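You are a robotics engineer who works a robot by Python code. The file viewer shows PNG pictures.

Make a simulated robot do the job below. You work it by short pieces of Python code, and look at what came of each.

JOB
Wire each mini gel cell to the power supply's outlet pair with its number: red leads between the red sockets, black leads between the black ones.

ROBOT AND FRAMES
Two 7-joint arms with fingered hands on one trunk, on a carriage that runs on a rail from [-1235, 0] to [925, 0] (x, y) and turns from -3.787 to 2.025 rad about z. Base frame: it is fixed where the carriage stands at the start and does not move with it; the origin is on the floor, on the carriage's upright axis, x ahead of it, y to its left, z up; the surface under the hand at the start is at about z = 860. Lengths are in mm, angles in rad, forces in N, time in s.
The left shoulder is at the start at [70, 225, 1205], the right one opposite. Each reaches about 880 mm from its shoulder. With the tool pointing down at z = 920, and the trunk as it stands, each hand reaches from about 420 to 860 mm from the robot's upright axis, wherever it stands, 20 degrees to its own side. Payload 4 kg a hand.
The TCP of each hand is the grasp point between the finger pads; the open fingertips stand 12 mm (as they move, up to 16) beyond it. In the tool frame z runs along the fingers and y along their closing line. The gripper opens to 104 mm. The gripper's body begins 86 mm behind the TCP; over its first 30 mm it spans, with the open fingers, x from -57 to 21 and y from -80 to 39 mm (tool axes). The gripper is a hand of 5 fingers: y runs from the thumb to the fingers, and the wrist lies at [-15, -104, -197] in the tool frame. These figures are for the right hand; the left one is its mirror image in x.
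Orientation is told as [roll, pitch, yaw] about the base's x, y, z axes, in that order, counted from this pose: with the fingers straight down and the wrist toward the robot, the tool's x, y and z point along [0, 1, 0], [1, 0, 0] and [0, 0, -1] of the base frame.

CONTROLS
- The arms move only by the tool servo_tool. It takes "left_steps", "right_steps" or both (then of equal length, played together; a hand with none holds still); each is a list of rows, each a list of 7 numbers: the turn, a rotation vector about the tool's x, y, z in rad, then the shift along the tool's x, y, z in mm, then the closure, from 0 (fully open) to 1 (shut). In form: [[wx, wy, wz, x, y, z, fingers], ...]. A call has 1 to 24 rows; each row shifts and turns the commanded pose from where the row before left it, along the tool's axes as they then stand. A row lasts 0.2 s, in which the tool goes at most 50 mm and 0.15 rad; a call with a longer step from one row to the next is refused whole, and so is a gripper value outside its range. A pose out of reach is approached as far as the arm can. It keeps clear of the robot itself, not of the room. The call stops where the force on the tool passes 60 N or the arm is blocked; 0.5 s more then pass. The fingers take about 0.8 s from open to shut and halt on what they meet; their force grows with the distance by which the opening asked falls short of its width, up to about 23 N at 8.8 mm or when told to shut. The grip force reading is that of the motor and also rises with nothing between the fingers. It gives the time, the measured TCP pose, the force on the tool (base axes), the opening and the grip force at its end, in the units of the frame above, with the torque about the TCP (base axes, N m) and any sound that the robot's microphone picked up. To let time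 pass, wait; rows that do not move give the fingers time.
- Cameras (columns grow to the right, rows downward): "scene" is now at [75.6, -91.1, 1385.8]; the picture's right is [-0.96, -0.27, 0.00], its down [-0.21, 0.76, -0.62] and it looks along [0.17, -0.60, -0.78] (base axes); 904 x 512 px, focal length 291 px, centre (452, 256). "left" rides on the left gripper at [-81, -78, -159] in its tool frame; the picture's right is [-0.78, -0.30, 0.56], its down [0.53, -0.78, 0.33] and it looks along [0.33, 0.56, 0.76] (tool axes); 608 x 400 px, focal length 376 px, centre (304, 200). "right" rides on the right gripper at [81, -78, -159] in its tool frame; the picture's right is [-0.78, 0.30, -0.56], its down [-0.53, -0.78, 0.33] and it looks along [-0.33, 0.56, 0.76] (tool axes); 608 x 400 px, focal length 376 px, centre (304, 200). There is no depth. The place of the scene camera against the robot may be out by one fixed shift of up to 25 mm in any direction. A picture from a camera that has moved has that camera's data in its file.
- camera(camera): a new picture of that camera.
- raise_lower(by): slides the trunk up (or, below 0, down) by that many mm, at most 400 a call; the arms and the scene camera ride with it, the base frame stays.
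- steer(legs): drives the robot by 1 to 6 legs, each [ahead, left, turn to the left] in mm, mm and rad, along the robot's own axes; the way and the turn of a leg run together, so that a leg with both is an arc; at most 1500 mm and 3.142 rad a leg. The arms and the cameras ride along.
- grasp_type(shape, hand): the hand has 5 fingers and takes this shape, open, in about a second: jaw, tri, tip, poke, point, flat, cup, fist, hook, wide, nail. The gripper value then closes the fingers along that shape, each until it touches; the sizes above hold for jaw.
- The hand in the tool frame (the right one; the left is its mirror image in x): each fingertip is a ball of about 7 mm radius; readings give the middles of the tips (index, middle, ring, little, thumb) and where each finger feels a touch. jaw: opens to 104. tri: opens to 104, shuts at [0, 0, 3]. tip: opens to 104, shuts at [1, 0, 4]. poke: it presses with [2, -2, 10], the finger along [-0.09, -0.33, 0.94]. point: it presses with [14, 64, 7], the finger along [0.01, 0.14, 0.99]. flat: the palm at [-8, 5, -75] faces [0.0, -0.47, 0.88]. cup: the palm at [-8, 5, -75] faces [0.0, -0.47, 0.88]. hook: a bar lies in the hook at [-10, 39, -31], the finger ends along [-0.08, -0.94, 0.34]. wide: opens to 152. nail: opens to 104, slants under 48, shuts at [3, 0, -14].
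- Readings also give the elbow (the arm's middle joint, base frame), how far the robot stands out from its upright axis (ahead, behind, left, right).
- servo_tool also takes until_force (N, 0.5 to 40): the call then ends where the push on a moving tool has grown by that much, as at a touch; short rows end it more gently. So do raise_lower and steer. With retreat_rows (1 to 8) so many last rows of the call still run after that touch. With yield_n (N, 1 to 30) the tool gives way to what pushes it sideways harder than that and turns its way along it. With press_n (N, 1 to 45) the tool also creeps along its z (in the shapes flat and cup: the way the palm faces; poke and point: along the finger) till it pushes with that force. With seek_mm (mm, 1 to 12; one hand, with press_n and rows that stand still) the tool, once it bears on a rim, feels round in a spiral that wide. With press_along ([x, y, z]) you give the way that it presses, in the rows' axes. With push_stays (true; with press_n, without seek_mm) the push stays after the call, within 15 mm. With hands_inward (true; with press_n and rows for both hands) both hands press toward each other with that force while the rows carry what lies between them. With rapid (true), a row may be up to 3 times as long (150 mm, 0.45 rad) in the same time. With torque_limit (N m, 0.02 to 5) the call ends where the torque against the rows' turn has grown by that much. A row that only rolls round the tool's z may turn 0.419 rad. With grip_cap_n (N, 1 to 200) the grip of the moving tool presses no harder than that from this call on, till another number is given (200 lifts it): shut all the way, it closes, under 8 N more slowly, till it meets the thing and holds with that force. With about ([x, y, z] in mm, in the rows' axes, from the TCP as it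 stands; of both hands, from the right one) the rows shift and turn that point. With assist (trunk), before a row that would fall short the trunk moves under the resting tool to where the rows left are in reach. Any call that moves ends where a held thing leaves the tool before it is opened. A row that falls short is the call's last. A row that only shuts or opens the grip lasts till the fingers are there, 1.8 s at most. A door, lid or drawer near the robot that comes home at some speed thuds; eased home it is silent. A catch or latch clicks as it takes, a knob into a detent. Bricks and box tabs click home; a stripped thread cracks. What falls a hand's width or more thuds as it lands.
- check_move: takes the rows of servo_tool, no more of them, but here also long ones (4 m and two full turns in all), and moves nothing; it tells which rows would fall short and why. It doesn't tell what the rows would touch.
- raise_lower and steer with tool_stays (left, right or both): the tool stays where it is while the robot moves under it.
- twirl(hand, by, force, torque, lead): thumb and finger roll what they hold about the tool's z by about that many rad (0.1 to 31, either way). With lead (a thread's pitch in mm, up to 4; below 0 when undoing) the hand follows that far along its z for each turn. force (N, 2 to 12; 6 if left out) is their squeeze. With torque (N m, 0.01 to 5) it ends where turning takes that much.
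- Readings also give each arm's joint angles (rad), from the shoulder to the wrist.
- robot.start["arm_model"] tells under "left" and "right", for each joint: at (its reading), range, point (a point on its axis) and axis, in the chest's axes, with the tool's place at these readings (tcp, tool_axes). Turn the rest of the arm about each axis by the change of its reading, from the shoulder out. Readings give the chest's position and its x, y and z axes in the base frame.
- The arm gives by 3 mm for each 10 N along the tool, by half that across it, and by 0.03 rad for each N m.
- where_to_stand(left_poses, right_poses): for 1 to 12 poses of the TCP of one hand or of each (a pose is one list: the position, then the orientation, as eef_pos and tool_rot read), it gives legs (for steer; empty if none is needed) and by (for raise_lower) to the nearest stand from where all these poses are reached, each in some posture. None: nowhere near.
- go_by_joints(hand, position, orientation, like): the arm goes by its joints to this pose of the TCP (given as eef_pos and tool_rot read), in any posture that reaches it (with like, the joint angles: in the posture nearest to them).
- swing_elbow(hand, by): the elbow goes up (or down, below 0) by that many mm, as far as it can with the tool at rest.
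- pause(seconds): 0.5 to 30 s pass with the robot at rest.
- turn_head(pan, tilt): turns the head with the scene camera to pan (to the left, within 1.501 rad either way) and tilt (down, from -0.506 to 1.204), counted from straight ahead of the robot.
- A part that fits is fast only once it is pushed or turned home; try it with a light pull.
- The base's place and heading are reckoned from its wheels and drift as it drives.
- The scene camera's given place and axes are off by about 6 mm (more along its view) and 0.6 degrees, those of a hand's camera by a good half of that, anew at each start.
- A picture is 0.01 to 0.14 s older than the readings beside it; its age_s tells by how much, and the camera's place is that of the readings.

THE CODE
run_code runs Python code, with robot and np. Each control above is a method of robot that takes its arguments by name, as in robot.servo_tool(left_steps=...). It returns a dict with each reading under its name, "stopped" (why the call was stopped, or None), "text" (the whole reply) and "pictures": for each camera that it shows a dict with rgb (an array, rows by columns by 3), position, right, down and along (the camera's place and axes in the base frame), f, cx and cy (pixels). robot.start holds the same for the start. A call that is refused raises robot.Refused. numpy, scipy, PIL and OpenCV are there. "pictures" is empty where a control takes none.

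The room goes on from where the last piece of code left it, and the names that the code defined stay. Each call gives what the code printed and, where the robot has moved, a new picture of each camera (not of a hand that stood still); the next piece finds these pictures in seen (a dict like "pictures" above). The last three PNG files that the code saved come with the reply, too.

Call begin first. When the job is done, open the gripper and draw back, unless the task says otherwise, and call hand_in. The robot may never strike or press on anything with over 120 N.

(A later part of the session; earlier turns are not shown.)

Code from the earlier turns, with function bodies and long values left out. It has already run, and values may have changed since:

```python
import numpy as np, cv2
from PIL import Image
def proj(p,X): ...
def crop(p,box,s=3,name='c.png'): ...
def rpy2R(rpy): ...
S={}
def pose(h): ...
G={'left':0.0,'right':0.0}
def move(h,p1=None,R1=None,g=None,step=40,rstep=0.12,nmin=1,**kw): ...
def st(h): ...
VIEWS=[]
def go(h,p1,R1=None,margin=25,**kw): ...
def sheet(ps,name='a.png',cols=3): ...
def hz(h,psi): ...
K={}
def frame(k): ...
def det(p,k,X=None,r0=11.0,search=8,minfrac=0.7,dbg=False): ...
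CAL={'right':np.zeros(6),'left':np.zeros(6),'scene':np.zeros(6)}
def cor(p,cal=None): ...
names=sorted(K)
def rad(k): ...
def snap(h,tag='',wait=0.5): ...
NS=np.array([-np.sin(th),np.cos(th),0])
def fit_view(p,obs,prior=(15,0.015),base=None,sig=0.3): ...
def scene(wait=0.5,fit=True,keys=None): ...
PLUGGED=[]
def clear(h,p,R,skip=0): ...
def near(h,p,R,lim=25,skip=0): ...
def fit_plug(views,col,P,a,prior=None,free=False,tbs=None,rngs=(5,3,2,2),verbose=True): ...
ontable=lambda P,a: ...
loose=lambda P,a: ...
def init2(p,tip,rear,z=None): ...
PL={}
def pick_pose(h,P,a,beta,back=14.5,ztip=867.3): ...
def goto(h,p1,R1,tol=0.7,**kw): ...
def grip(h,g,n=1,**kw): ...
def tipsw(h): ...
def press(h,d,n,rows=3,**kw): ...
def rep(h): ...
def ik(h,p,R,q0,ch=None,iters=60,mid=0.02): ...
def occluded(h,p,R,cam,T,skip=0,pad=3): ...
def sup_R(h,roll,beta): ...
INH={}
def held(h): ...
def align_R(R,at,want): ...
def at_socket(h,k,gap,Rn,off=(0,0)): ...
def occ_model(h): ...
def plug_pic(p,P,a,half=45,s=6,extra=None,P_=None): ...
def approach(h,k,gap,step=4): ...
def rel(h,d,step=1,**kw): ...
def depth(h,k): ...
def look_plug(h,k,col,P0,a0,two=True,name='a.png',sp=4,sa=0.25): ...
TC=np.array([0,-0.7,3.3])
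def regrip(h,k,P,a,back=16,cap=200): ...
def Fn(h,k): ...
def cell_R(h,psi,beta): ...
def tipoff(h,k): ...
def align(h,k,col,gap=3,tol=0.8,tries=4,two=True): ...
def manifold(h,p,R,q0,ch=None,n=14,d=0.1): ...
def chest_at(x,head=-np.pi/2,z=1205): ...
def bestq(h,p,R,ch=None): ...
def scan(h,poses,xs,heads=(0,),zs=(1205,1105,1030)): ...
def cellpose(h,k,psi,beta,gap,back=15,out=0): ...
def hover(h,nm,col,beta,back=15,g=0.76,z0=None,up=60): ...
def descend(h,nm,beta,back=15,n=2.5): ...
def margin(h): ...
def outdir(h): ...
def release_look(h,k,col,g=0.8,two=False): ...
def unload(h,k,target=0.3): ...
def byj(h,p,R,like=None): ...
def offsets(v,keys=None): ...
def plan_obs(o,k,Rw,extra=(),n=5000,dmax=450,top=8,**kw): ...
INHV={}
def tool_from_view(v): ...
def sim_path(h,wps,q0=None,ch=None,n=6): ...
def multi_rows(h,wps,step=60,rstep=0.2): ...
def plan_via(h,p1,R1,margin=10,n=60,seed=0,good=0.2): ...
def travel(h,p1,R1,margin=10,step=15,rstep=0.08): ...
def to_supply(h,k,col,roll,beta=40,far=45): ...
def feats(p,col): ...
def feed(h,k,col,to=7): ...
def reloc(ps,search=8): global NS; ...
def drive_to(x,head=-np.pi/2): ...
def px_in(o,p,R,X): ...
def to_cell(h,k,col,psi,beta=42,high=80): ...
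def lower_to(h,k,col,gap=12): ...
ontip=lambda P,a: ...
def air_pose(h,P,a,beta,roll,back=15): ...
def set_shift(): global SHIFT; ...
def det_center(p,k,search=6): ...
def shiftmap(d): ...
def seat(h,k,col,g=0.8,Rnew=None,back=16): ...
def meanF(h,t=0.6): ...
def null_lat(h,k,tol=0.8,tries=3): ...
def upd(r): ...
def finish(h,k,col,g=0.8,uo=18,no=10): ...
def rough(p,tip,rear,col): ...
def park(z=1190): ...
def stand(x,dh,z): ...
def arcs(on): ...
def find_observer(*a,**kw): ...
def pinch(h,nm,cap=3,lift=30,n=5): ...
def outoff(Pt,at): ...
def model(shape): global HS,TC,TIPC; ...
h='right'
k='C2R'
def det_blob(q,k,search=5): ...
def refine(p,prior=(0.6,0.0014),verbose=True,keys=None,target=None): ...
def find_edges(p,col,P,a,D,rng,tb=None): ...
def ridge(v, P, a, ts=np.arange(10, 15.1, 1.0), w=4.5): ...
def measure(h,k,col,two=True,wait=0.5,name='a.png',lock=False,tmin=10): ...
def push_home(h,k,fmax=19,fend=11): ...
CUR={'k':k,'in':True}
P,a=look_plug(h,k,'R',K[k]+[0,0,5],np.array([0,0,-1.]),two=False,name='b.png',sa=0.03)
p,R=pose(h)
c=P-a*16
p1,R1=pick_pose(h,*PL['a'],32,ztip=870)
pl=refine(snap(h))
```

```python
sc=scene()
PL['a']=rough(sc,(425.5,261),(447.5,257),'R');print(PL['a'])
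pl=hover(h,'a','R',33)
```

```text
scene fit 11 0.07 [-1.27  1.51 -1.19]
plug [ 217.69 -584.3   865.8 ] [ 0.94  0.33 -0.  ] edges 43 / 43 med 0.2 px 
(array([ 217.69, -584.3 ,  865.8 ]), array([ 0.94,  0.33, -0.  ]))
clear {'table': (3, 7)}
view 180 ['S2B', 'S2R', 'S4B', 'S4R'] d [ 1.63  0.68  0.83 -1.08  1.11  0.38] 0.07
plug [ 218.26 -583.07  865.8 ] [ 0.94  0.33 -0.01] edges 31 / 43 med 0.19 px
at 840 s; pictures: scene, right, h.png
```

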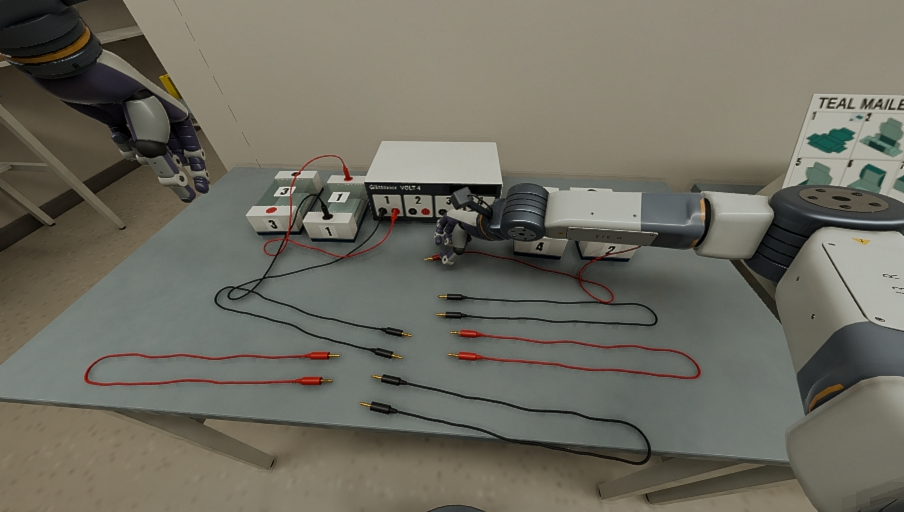

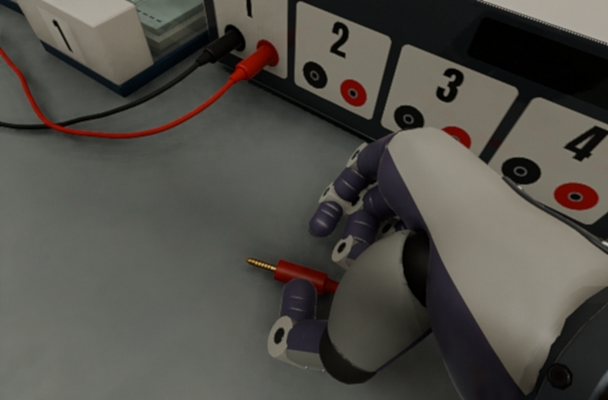

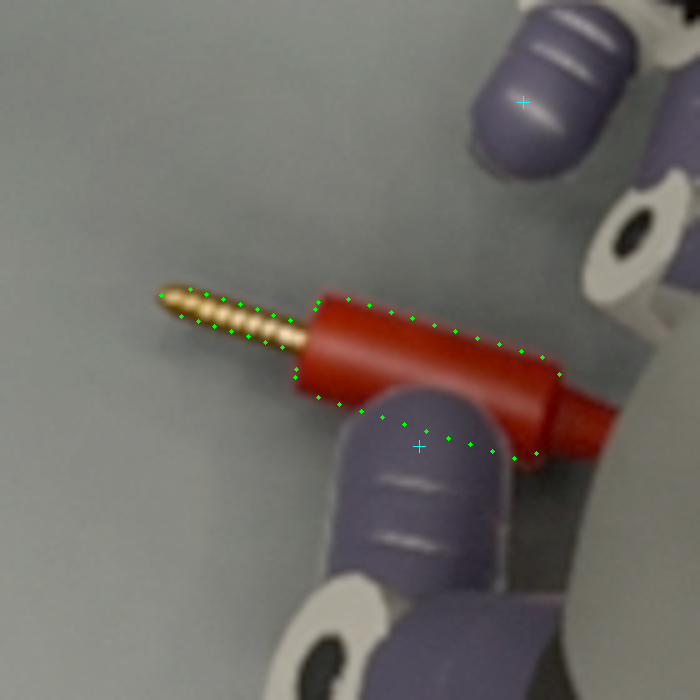

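```python
def npick(h,nm,col,beta,back=15,lift=14):
    descend(h,nm,beta,back=back,n=3);print('tips z',[round(t[2],1) for t in tipsw(h)])
    G[h]=1.0
    press(h,[0,0,-1],3,rows=5,grip_cap_n=5);rep(h);print('tips z',[round(t[2],1) for t in tipsw(h)])
    v=refine(snap(h,wait=0.5),verbose=False);v['occ']=occ_model(h);z0=PL[nm][0][2]
    P,a=fit_plug([v],col,*PL[nm],lambda P,a:np.array([(P[2]-z0)/0.2,a[2]/0.015]),rngs=(5,3,2,2))
    pv,Rv=tool_from_view(v);INHV[h]=(Rv.T@(P-pv),Rv.T@a);p,R=pose(h);INH[h]=(R.T@(P-p),R.T@a)
    print('in hand',*INHV[h],'out',round(outoff(*INHV[h]),1))
    im=[plug_pic(v,P,a,half=60,s=5)]
    rel(h,[0,0,8],step=4);grip(h,1.0,3,grip_cap_n=9);rel(h,[0,0,lift-8],step=6)
    v=cor(snap(h));rep(h);pv,Rv=tool_from_view(v)
    im.append(plug_pic(v,pv+Rv@INHV[h][0],Rv@INHV[h][1],half=60,s=5));sheet(im,'p.png',cols=2)
    t=S.get(h+'_touch');return bool(t and t[0] and t[4] and S[h+'_gripper_width']>3)
print(npick(h,'a','R',33))
k='S2R'
for roll in (0,10,-10):
    p1,R1=at_socket(h,k,-7,sup_R(h,roll,33));print(roll,near(h,p1,R1,skip=2),bestq(h,p1,R1)[:2])
```

```text
right p [209.3, -586.8, 854.9] F [0.0, -0.1, 3.7] w 25.3 gf 0.1 tips [1.8, 19.5, -13.1] [3.0, -19.8, -14.9] touch [[-2.7, 20.9, -7.2], None, None, None, [-1.3, -22.7, -7.6]]
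want [ 209.65 -586.3   856.83]
tips z [np.float64(867.0), np.float64(869.0)]
right p [209.5, -586.3, 854.1] F [0.4, 0.8, 2.9] w 6.4 gf 4.0 tips [2.9, 9.7, -13.2] [2.7, -13.0, -15.4] touch [[3.0, 3.8, -13.4], None, [-33.8, 21.7, -28.1], None, [2.2, -9.3, -12.6]]
tips z [np.float64(866.8), np.float64(868.4)]
plug [ 216.7  -579.12  865.75] [ 0.91  0.41 -0.02] edges 33 / 43 med 0.18 px 
in hand [13.89 -3.28 -3.85] [ 0.82 -0.09  0.56] out 2.3
right p [209.6, -585.8, 867.2] F [0.6, -0.3, -0.2] w 6.1 gf 4.3 tips [3.9, 9.5, -14.3] [1.5, -13.0, -14.7] touch [[3.0, 3.7, -13.3], None, None, None, [1.9, -8.1, -12.5]]
True
0 {'supply': (17, 7), 'plugS1R': (24, 7)} (np.float64(0.20912639882982065), array([ 1.62, -0.05, -2.01,  0.95, -1.91,  1.8 , -0.03]))
10 {'supply': (17, 7)} (np.float64(0.29981615578624776), array([ 1.64,  0.06, -1.94,  1.09, -1.9 ,  1.71,  0.07]))
-10 {'supply': (17, 7), 'plugS1R': (22, 8)} (np.float64(0.1234891046627904), array([ 1.58, -0.15, -2.08,  0.8 , -1.96,  1.88, -0.15]))
at 850 s; pictures: scene, right, p.png
```

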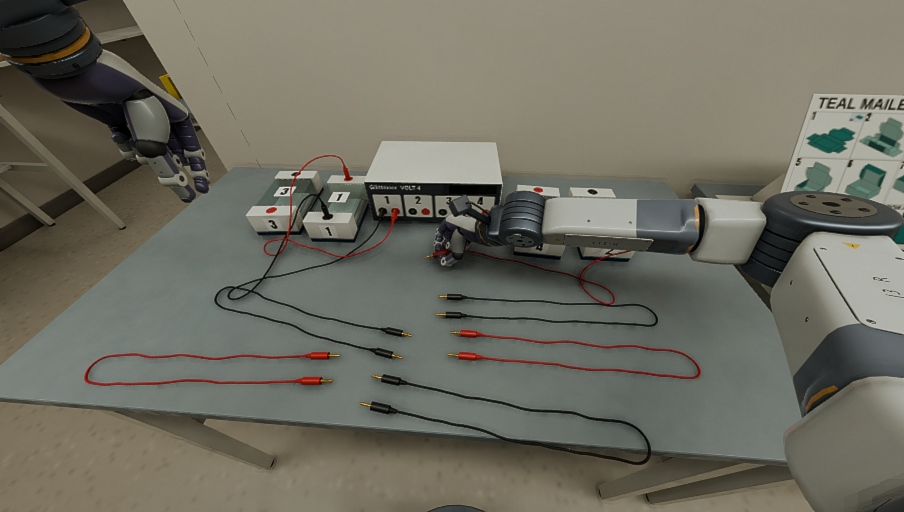

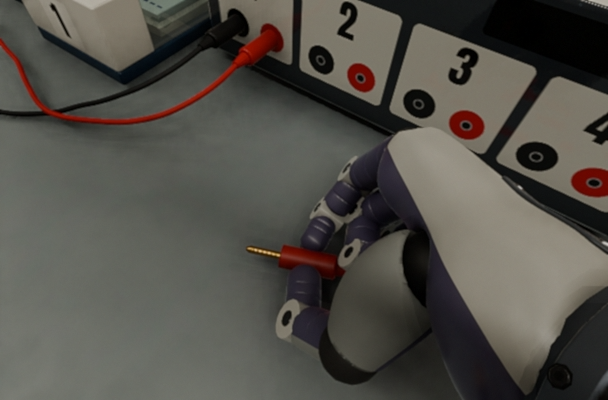

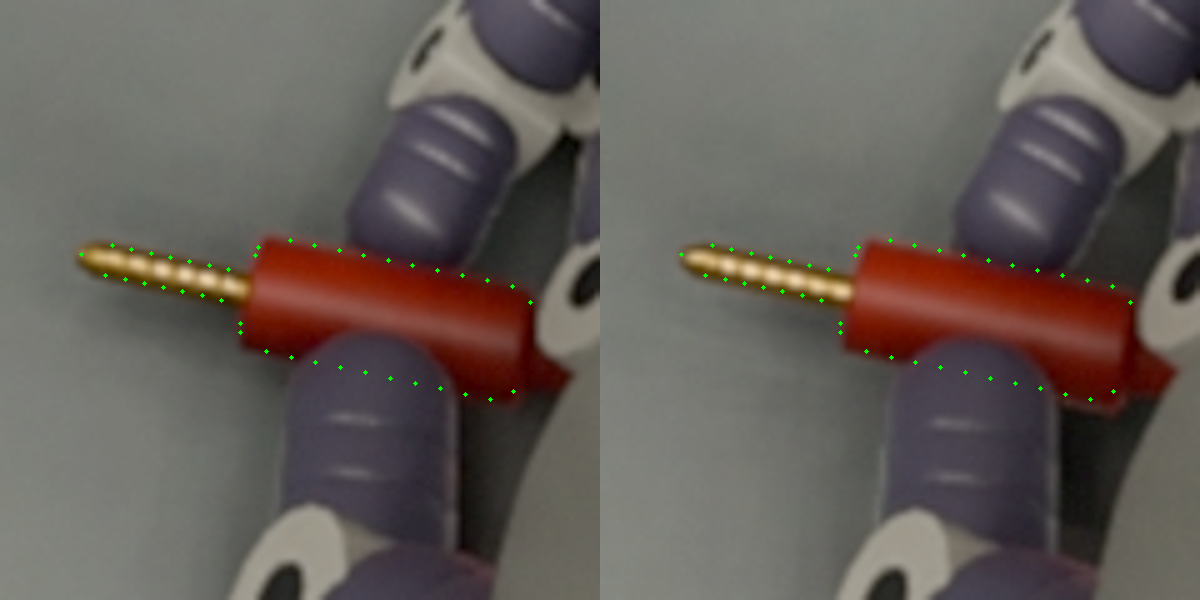

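```python
CUR={'k':k}
p1,R1=at_socket(h,k,45,sup_R(h,10,33));p1=p1+[0,0,15]
rel(h,[0,0,45],step=10)
r=travel(h,p1,R1,margin=20,step=14,rstep=0.07);rep(h);print(margin(h))
obs=plan_obs('left',k,pose(h)[1],n=3000,dmax=400,top=6)
```

```text
path score 0.31 via []
right p [242.4, -627.2, 901.6] F [-0.5, -0.5, -0.2] w 5.8 gf 4.1 tips [4.4, 8.6, -13.5] [2.4, -13.1, -14.5] touch [[2.6, 3.6, -12.3], None, None, None, [4.4, -6.9, -10.5]]
(np.float64(0.08), 6, np.float64(1.927))
[3000  655   16    3    0    0]
at 858 s; pictures: scene, right
```

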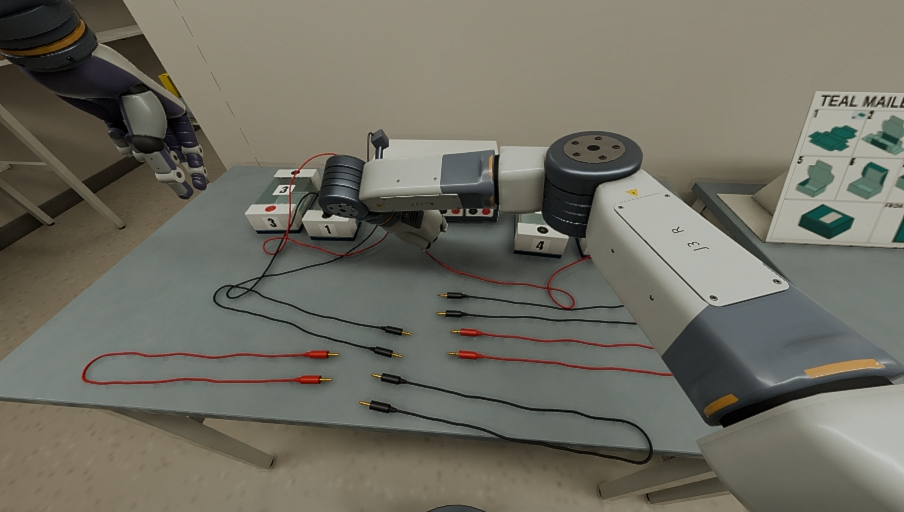

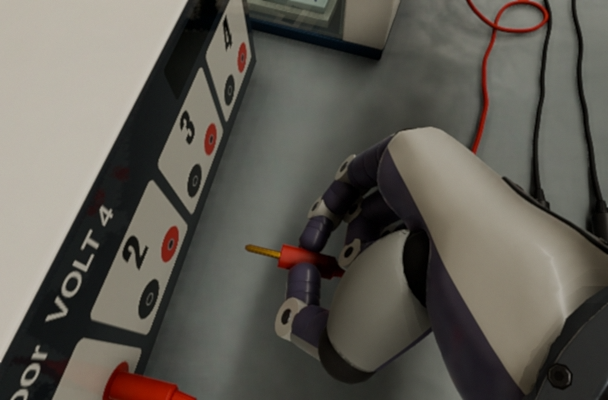

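```python
measure(h,k,'R',two=False,name='b.png');st(h)
p1,R1=at_socket(h,k,12,pose(h)[1]);print(near(h,p1,R1,skip=2));r=go(h,p1,R1,margin=0,step=6)
measure(h,k,'R',two=False);st(h);print(margin(h),S['chest position'])
```

```text
plug [ 242.66 -636.27  913.11] [ 0.01 -1.    0.  ] edges 31 / 45 med 0.45 px 
in hand [13.72 -3.34 -3.93] [ 0.84 -0.07  0.55] | tip off [-2.95 13.7 ] gap 44.3 tilt deg [-1.63  0.27]
right [242.3, -627.3, 901.2] [0.572, 0.171, 3.084] F [0.1, -0.4, -0.4] w 5.8 gf 4.2 q [1.569, 0.136, -1.726, 1.318, -2.026, 1.927, 0.162] elb [11.5, -467.6, 1121.5]
{}
plug [ 245.36 -669.4   899.15] [ 0.04 -1.    0.02] edges 27 / 45 med 0.32 px 
in hand [13.93 -3.45 -4.04] [ 0.84 -0.07  0.53] | tip off [-0.86  0.03] gap 11.1 tilt deg [0.22 1.17]
right [246.2, -660.0, 887.0] [0.572, 0.178, 3.11] F [0.6, 0.1, -0.1] w 5.8 gf 3.5 q [1.569, 0.112, -1.796, 1.19, -2.028, 1.803, 0.077] elb [20.7, -466.8, 1127.2]
(np.float64(0.2), 6, np.float64(1.803)) [125.8, -0.5, 1131.4]
at 861 s; pictures: scene, right, b.png, a.png
```

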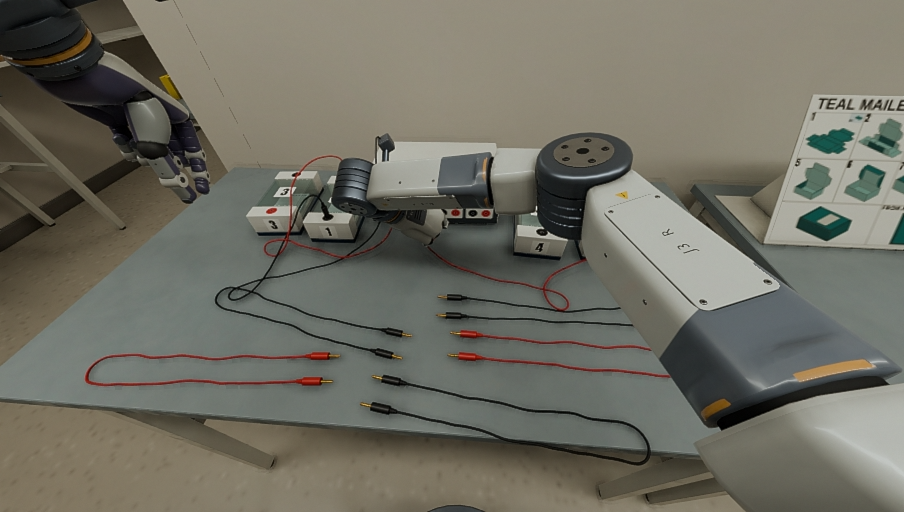

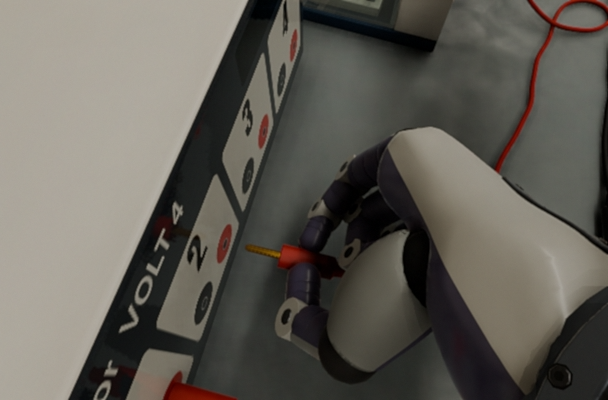

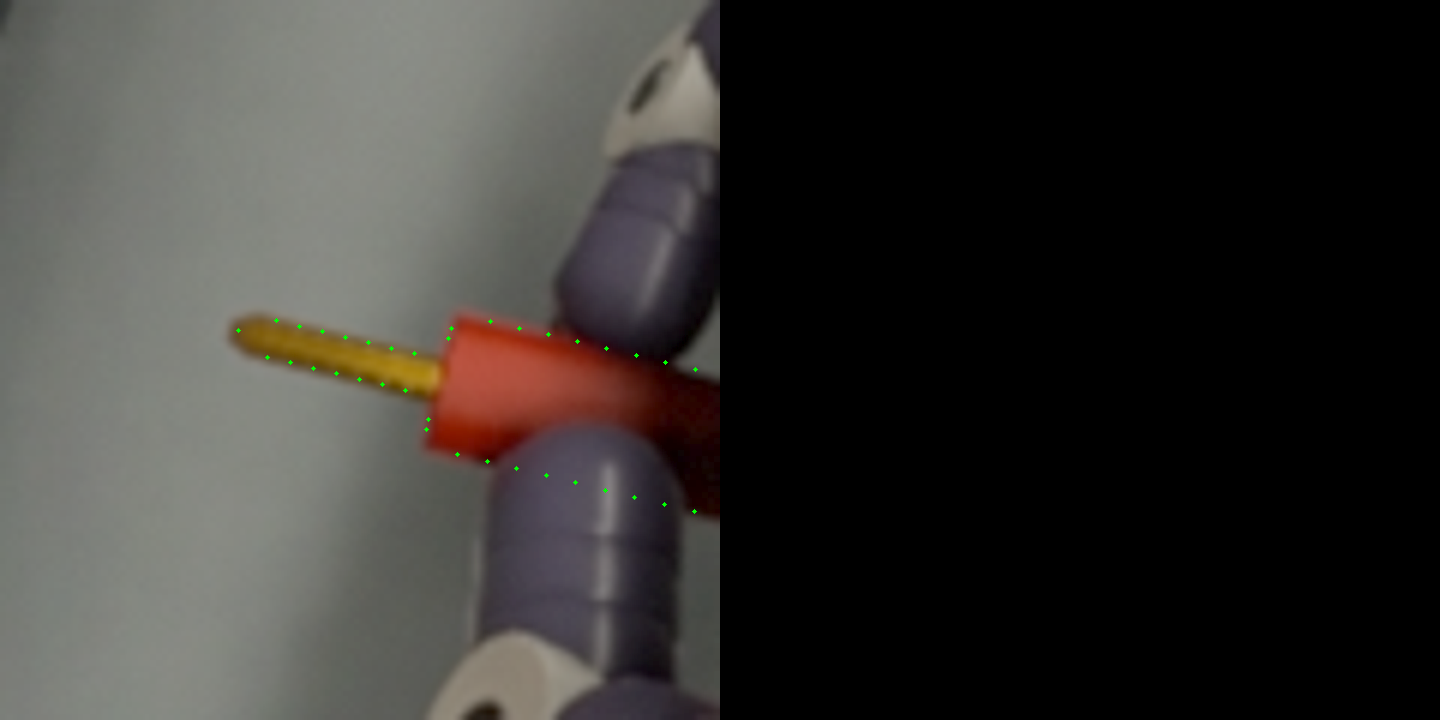

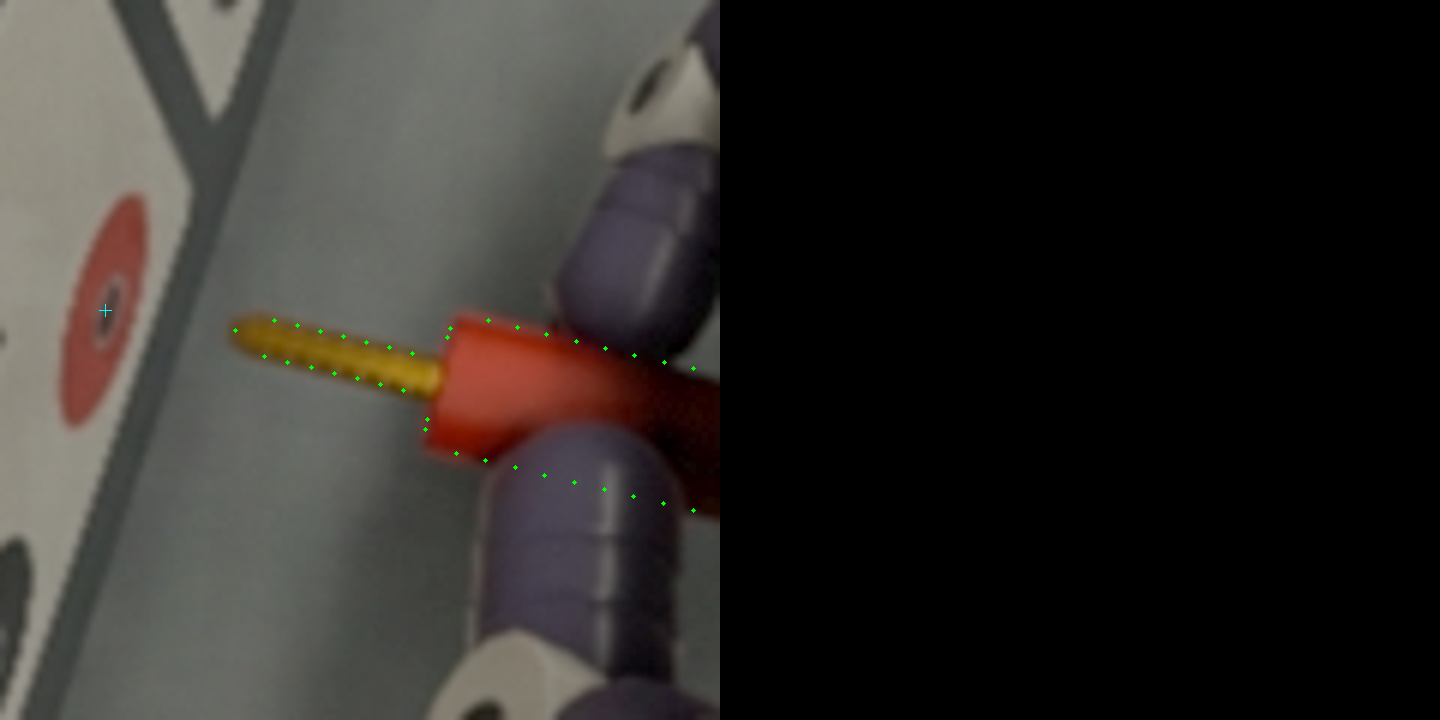

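```python
def align(h,k,col,gap=4.5,tol=0.8,tries=3,two=True,tmin=10):
    for i in range(tries):
        off,g,tilt=tipoff(h,k);e1,e2,n=frame(k)
        rel(h,-e1*off[0]-e2*off[1]-n*(g-gap),step=1.5)
        measure(h,k,col,two=two,lock=True,tmin=tmin)
        off,g,tilt=tipoff(h,k)
        if np.linalg.norm(off)<tol and tilt<6 and g<gap+2:return True
    return np.linalg.norm(off)<1.6*tol and tilt<6
ok=align(h,k,'R',two=False);print(ok)
if ok:print(feed(h,k,'R'));rep(h)
```

```text
plug [ 246.64 -675.91  900.24] [ 0.04 -1.    0.02] edges 26 / 45 med 0.34 px 
in hand [13.73 -3.36 -3.94] [ 0.84 -0.07  0.53] | tip off [0.18 1.11] gap 4.6 tilt deg [0.21 1.18]
plug [ 246.52 -676.06  898.18] [ 0.04 -1.    0.02] edges 27 / 45 med 0.36 px 
in hand [13.66 -3.26 -3.77] [ 0.84 -0.07  0.53] | tip off [ 0.04 -0.98] gap 4.4 tilt deg [0.16 1.07]
plug [ 246.54 -676.01  899.41] [ 0.04 -1.    0.02] edges 28 / 45 med 0.33 px 
in hand [13.58 -3.18 -3.64] [ 0.84 -0.07  0.54] | tip off [0.07 0.23] gap 4.5 tilt deg [0.22 1.01]
True
STOP stopped in row 11 (right hand): the force on the tool changed by as much as was asked; the commanded pose now lies on the row's line, as far along as the tool got
  by pose: tip off [-0.14 -0.27] depth 4.3 Fn 0.9
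(no landmarks in right view)
plug [ 247.85 -686.36  899.31] [ 0.01 -1.    0.01] edges 26 / 45 med 0.33 px 
shoulder gap 12.1 tilt deg [-1.27  0.45]
STOP stopped in row 6 (right hand): the force on the tool changed by as much as was asked; the commanded pose now lies on the row's line, as far along as the tool got
right p [248.4, -677.7, 889.0] F [-0.5, 3.2, 0.3] w 5.6 gf 9.4 tips [4.2, 8.9, -12.7] [3.2, -12.7, -15.3] touch [[2.0, 3.8, -10.9], None, None, None, [2.3, -6.6, -11.0]]
  by pose: tip off [1.66 1.46] depth 8.2 Fn 3.2
12.096702388516338
right p [248.4, -677.7, 889.0] F [-0.5, 3.2, 0.3] w 5.6 gf 9.4 tips [4.2, 8.9, -12.7] [3.2, -12.7, -15.3] touch [[2.0, 3.8, -10.9], None, None, None, [2.3, -6.6, -11.0]]
at 870 s; pictures: scene, right, a.png, b.png
```

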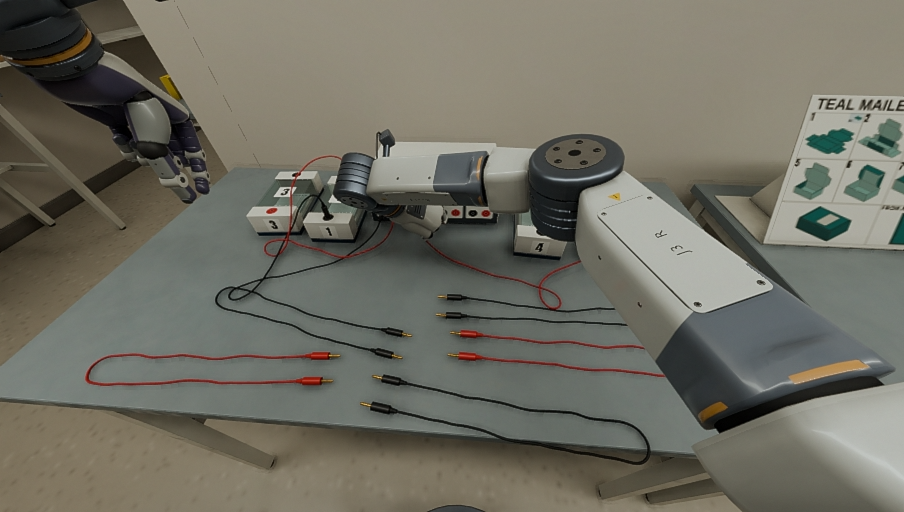

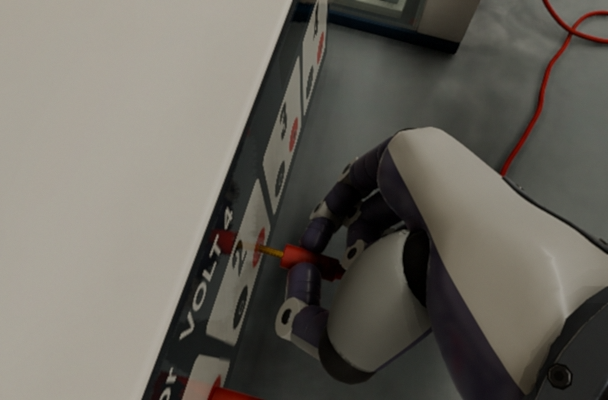

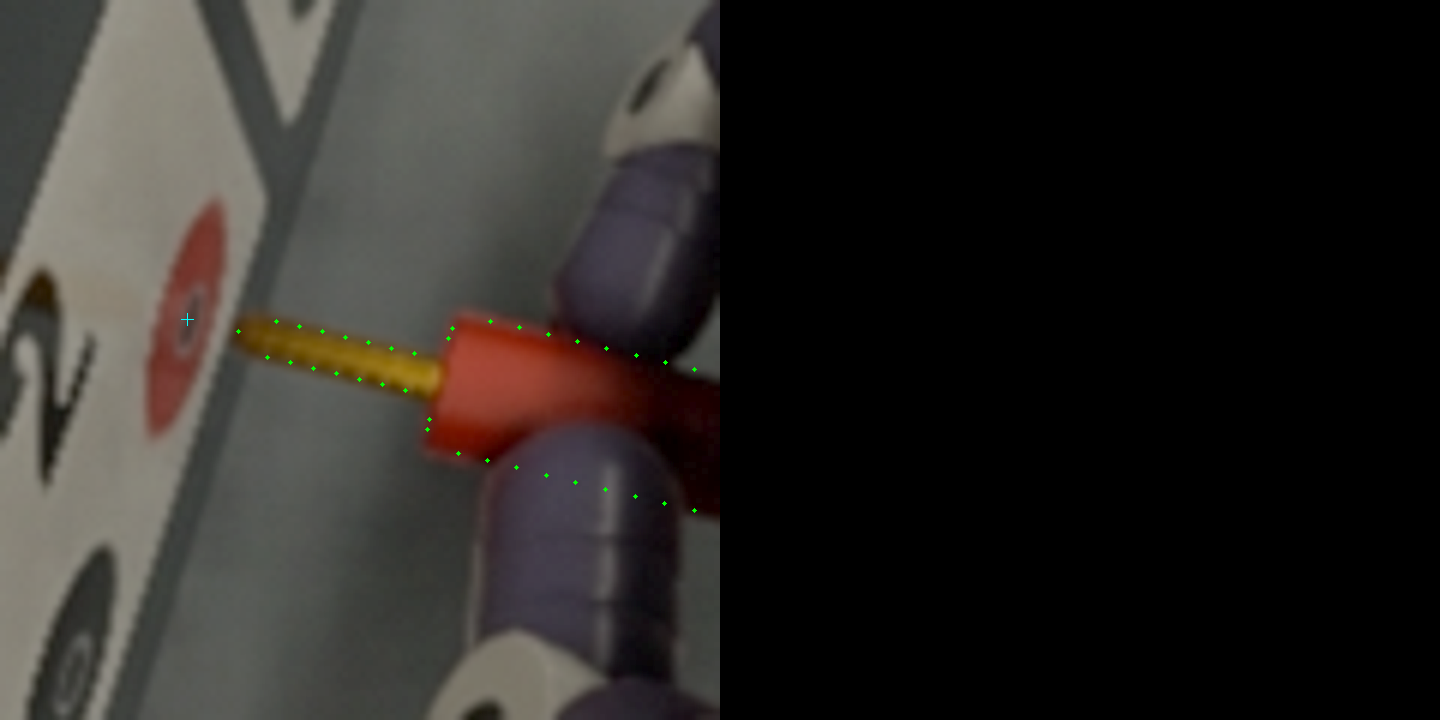

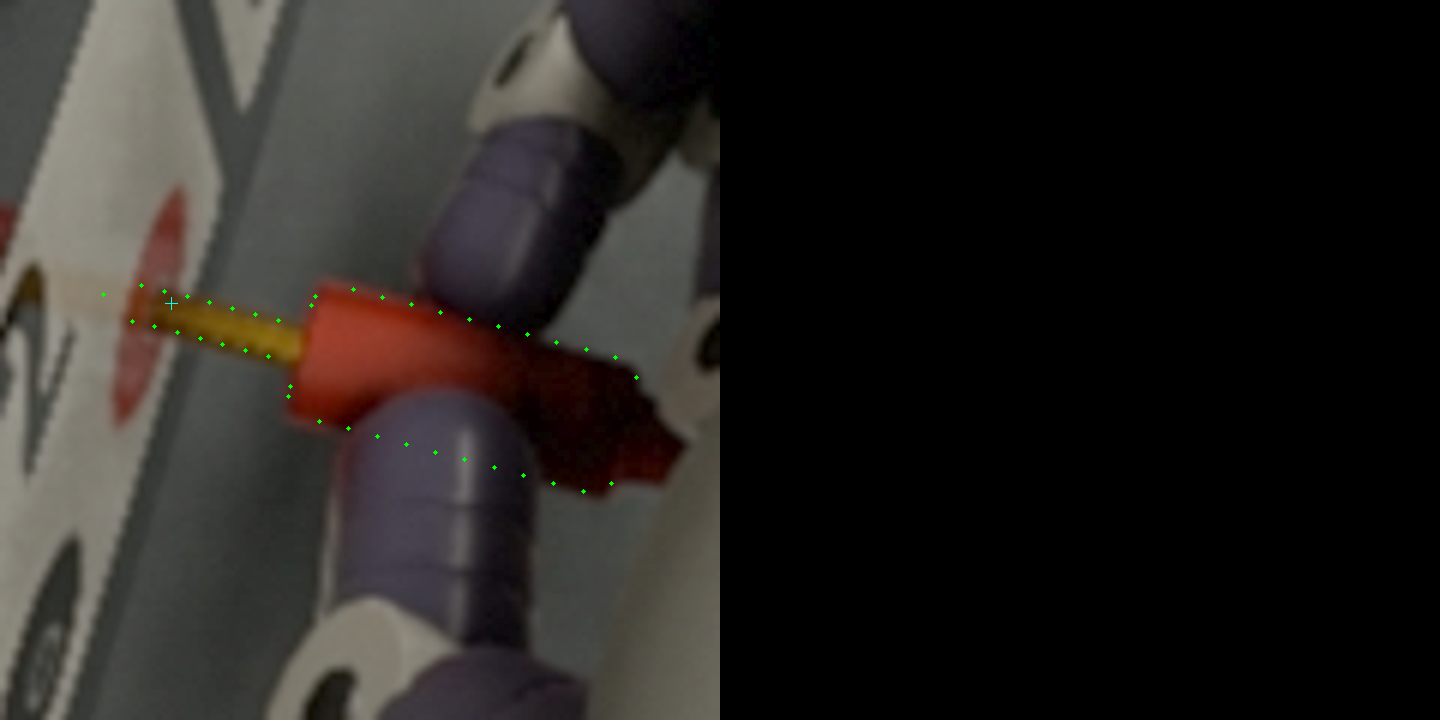

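```python
LASTCAL={}
def refine(p,prior=(0.6,0.0014),verbose=True,keys=None,target=None):
    p=VIEWS[p['id']];O=[];base=None;h=p['h']
    if h in LASTCAL and np.linalg.norm(LASTCAL[h][1]-p['position'])<45:base=LASTCAL[h][0]
    q=cor(p) if base is None else cor(p,base)
    for k in (keys or names):
        if k in PLUGGED or (k==CUR.get('k') and CUR.get('in')):continue
        d=det(q,k,r0=rad(k),search=4.5)
        if d is None and k[0]==CUR.get('k','x')[0] and np.linalg.norm(K[k]-K[CUR['k']])<75:
            d=det_blob(q,k)
            if d is None and k==CUR.get('k'):d=det_center(q,k,search=4.5)
        if d:O.append((k,d[0]))
    if not O:
        print('(no landmarks in',p['h'],'view'+(', last correction kept)' if base is not None else ')'))
        return q
    cal,e=fit_view(p,O,prior=prior,sig=0.15)
    dd=(cal-CAL[p['h']])*[1,1,1,1000,1000,1000];LASTCAL[h]=(cal,np.array(p['position']))
    if verbose or np.abs(dd[:3]).max()>2 or e>0.25:print('view',p['id'],[k for k,_ in O],'d',dd,round(e,2))
    return cor(p,cal)
refine(VIEWS[-2])
n=frame(k)[2]
rel(h,-n*2,step=0.7,until_force=3);rep(h)
print(seat(h,k,'R',g=0.8));rep(h);print(PLUGGED)
```

```text
view 187 ['S2B', 'S2R'] d [ 1.54 -0.5   0.14  0.48  1.14  0.1 ] 0.04
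STOP stopped in row 3 (right hand): the force on the tool changed by as much as was asked; the commanded pose now lies on the row's line, as far along as the tool got
right p [248.7, -678.0, 888.7] F [-0.5, 1.8, 0.8] w 5.3 gf 9.1 tips [4.0, 8.7, -14.0] [3.2, -12.7, -15.3] touch [[2.7, 3.5, -11.0], None, None, None, [2.7, -6.7, -10.9]]
right p [246.8, -678.3, 888.2] F [0.5, 0.3, -0.4] w 21.7 gf 0.1 tips [2.1, 18.1, -12.6] [2.7, -19.5, -15.4] touch None
plug [ 247.03 -685.68  899.13] [ 0.02 -1.    0.03] edges 28 / 45 med 0.29 px 
shoulder gap 12.8 tilt deg [-0.76  1.82]
centre err [ 0.66 -1.81 -2.44]
right p [247.9, -673.3, 887.8] F [-0.6, 0.7, 0.6] w 5.8 gf 3.1 tips [4.6, 9.2, -13.3] [2.9, -12.8, -15.5] touch [[2.6, 4.0, -12.2], None, None, None, [2.7, -6.8, -12.0]]
right p [247.9, -673.1, 887.8] F [-0.4, 0.8, -0.9] w 5.1 gf 10.6 tips [4.3, 8.9, -13.1] [2.4, -13.2, -15.1] touch [[4.5, 3.9, -10.3], None, None, None, [4.6, -8.0, -11.8]]
   gap 11.9 F 2.9 lat [1.07 0.16] gf 22.8 snap False
   gap 7.2 F 3.5 lat [-0.68 -0.53] gf 22.9 snap False
   gap 7.9 F 6.0 lat [-1.37  0.39] gf 22.9 snap False
   gap 6.0 F 6.8 lat [-1.28  0.39] gf 22.5 snap False
   gap 4.4 F 8.5 lat [-0.73  0.04] gf 23.1 snap False
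   gap 0.9 F 9.5 lat [-1.05 -0.04] gf 22.8 snap False
   gap 1.2 F 12.4 lat [-1.45 -0.45] gf 23.5 snap False
SOUND heard: snap
    ['heard: snap']
   gap -0.9 F 8.9 lat [-0.11  0.27] gf 23.2 snap True
   gap -1.3 F 10.8 lat [-0.9  -1.65] gf 23.2 snap True
   gap -1.5 F 13.7 lat [-1.28 -0.7 ] gf 22.9 snap True
snapped True
unload [(13.6, 11.0), (9.7, 11.1), (3.6, 12.1), (1.5, 12.6), (1.5, 12.6), (0.8, 11.2)]
True
right p [243.7, -676.5, 905.9] F [0.2, 0.0, -0.5] w 21.2 gf 0.1 tips [2.5, 17.9, -14.2] [3.5, -17.3, -14.8] touch None
['S1B', 'C1B', 'S1R', 'C1R', 'C2R', 'S2R']
at 905 s; pictures: scene, right, b.png, f.png
```

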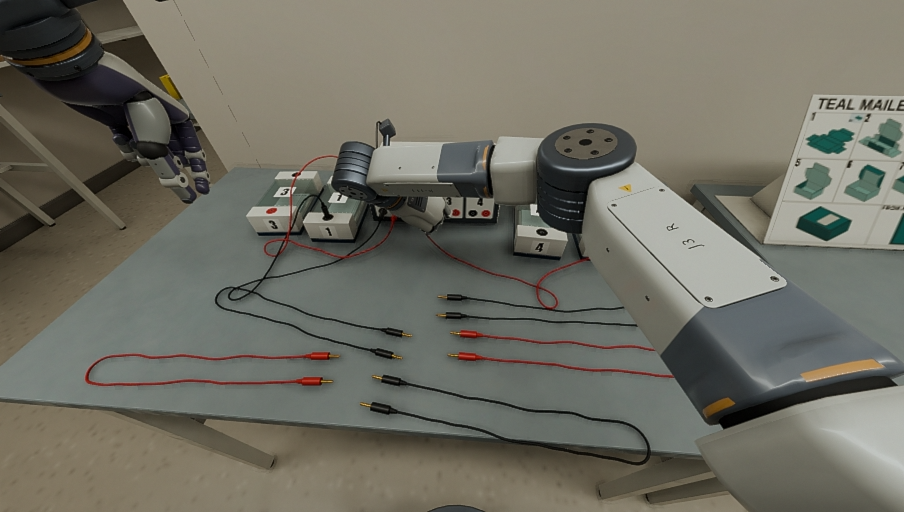

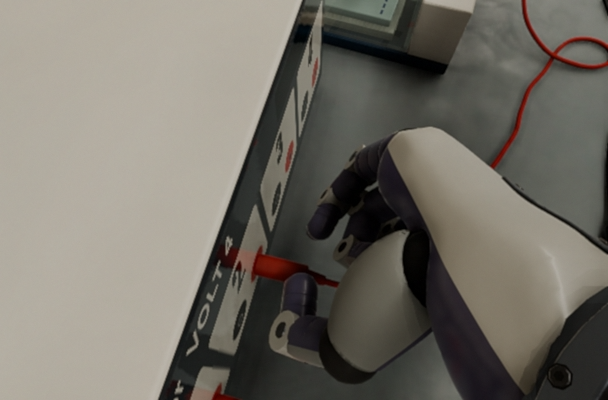

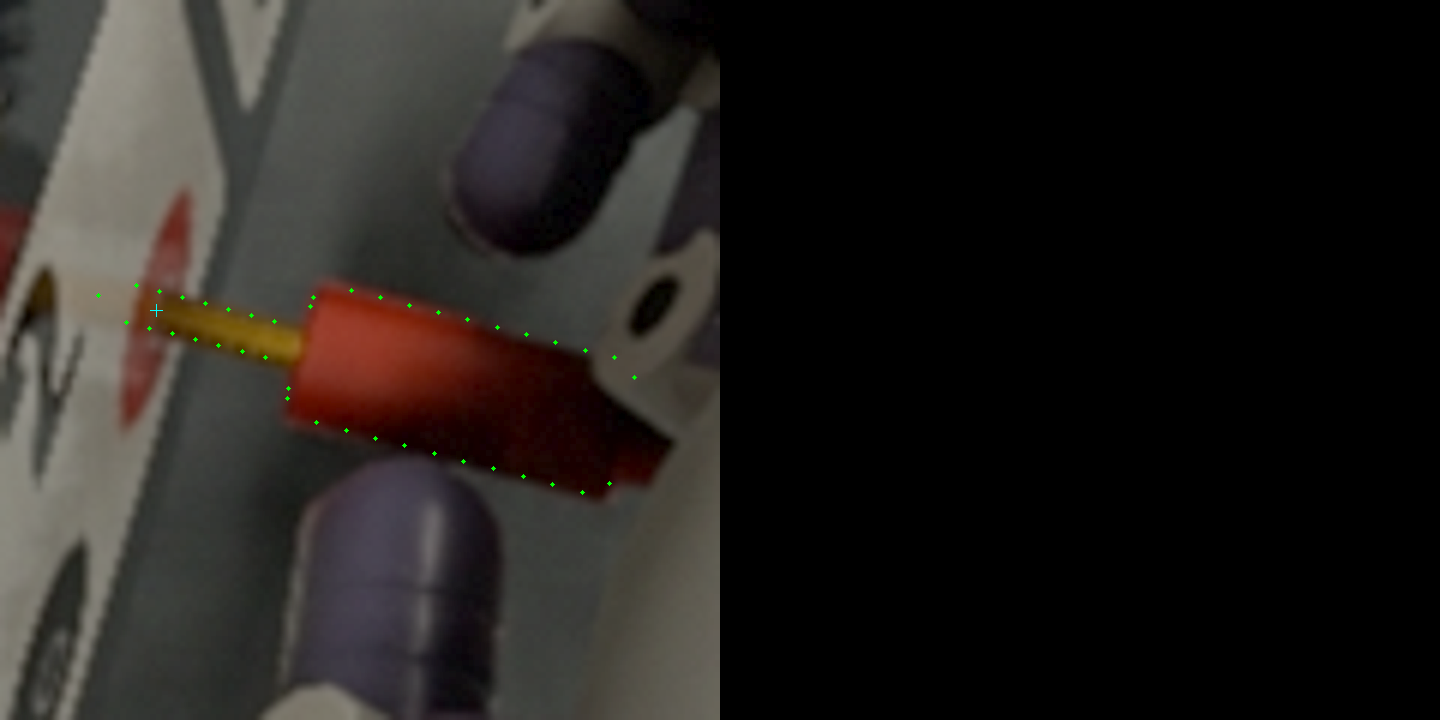

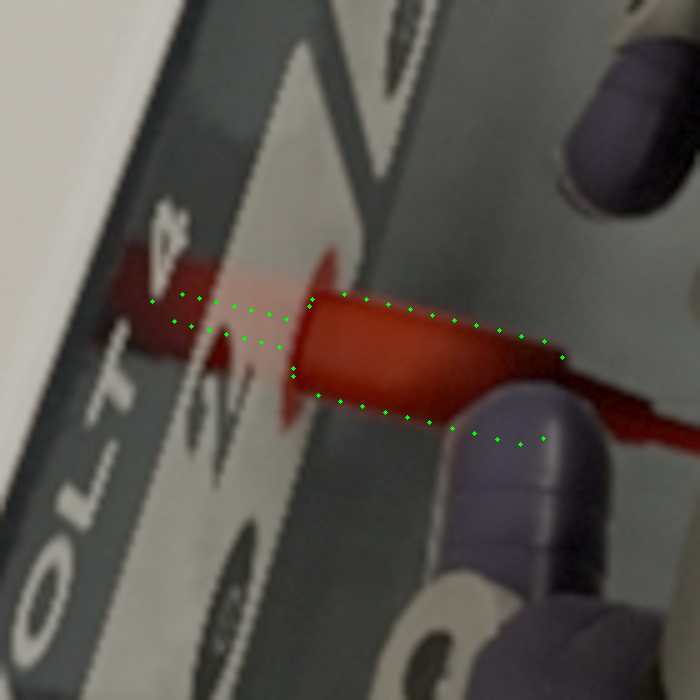

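```python
rel(h,NS*25+[0,0,45],step=12)
p1,R1=pick_pose(h,np.array([120,-470,866.]),np.array([1,0,0.]),30)
r=travel(h,p1+[-30,-40,130],R1,margin=25,step=30,rstep=0.12);st(h)
sc=scene();Image.fromarray(sc['rgb']).crop((330,170,730,490)).resize((1600,1280),Image.BICUBIC).save('s.png')
PG=list(PLUGGED)
for kk,nb in (('S4R','S4B'),('S4B','S4R'),('S2B',None),('S3B',None)):
    PLUGGED[:]=PG+([nb] if nb else [])
    for shape,beta in (('nail',30),('tip',40)):
        model(shape);out=[]
        for roll in (-30,-20,-10,0,10,20,30):
            R=sup_R(h,roll,beta);p=K[kk]+NS*16-R@TC
            out.append((roll,min(v[0] for q,v in clear(h,p,R).items() if q.startswith('plug')),round(float(bestq(h,p,R)[0]),2)))
        print(kk,nb,shape,out)
PLUGGED[:]=PG;model('nail')
```

```text
path score 0.16 via []
right [80.1, -510.4, 986.2] [0.523, 0.002, -1.571] F [0.6, -0.1, 0.8] w 20.6 gf 0.1 q [2.082, 1.292, -2.049, 2.412, -2.15, 0.979, -1.326] elb [-343.2, -331.3, 1175.6]
scene fit 12 0.07 [-2.39  0.73 -1.5 ]
S4R S4B nail [(-30, -7, 0.06), (-20, -7, 0.13), (-10, -12, 0.21), (0, -12, 0.28), (10, -7, 0.36), (20, -2, 0.37), (30, 3, 0.49)]
S4R S4B tip [(-30, -12, 0.05), (-20, -10, 0.12), (-10, -5, 0.19), (0, -1, 0.26), (10, 3, 0.33), (20, 4, 0.34), (30, 6, 0.44)]
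S4B S4R nail [(-30, 5, 0.05), (-20, 4, 0.12), (-10, 0, 0.2), (0, -5, 0.28), (10, -10, 0.36), (20, -13, 0.36), (30, -8, 0.48)]
S4B S4R tip [(-30, 6, 0.04), (-20, 4, 0.12), (-10, 2, 0.19), (0, 0, 0.26), (10, -5, 0.33), (20, -9, 0.34), (30, -12, 0.42)]
S2B None nail [(-30, -14, -1.0), (-20, -12, -1.0), (-10, -8, 0.14), (0, -8, 0.25), (10, -10, 0.34), (20, -13, 0.36), (30, -8, 0.46)]
S2B None tip [(-30, -5, -1.0), (-20, -1, 0.09), (-10, 2, 0.16), (0, 0, 0.24), (10, -5, 0.32), (20, -9, 0.36), (30, -12, 0.43)]
S3B None nail [(-30, -14, 0.03), (-20, -12, 0.1), (-10, -8, 0.18), (0, -8, 0.26), (10, -4, 0.35), (20, 1, 0.37), (30, 7, 0.46)]
S3B None tip [(-30, -5, 0.02), (-20, -1, 0.09), (-10, 2, 0.17), (0, 6, 0.25), (10, 10, 0.33), (20, 14, 0.35), (30, 15, 0.43)]
at 910 s; pictures: scene, right, s.png
```

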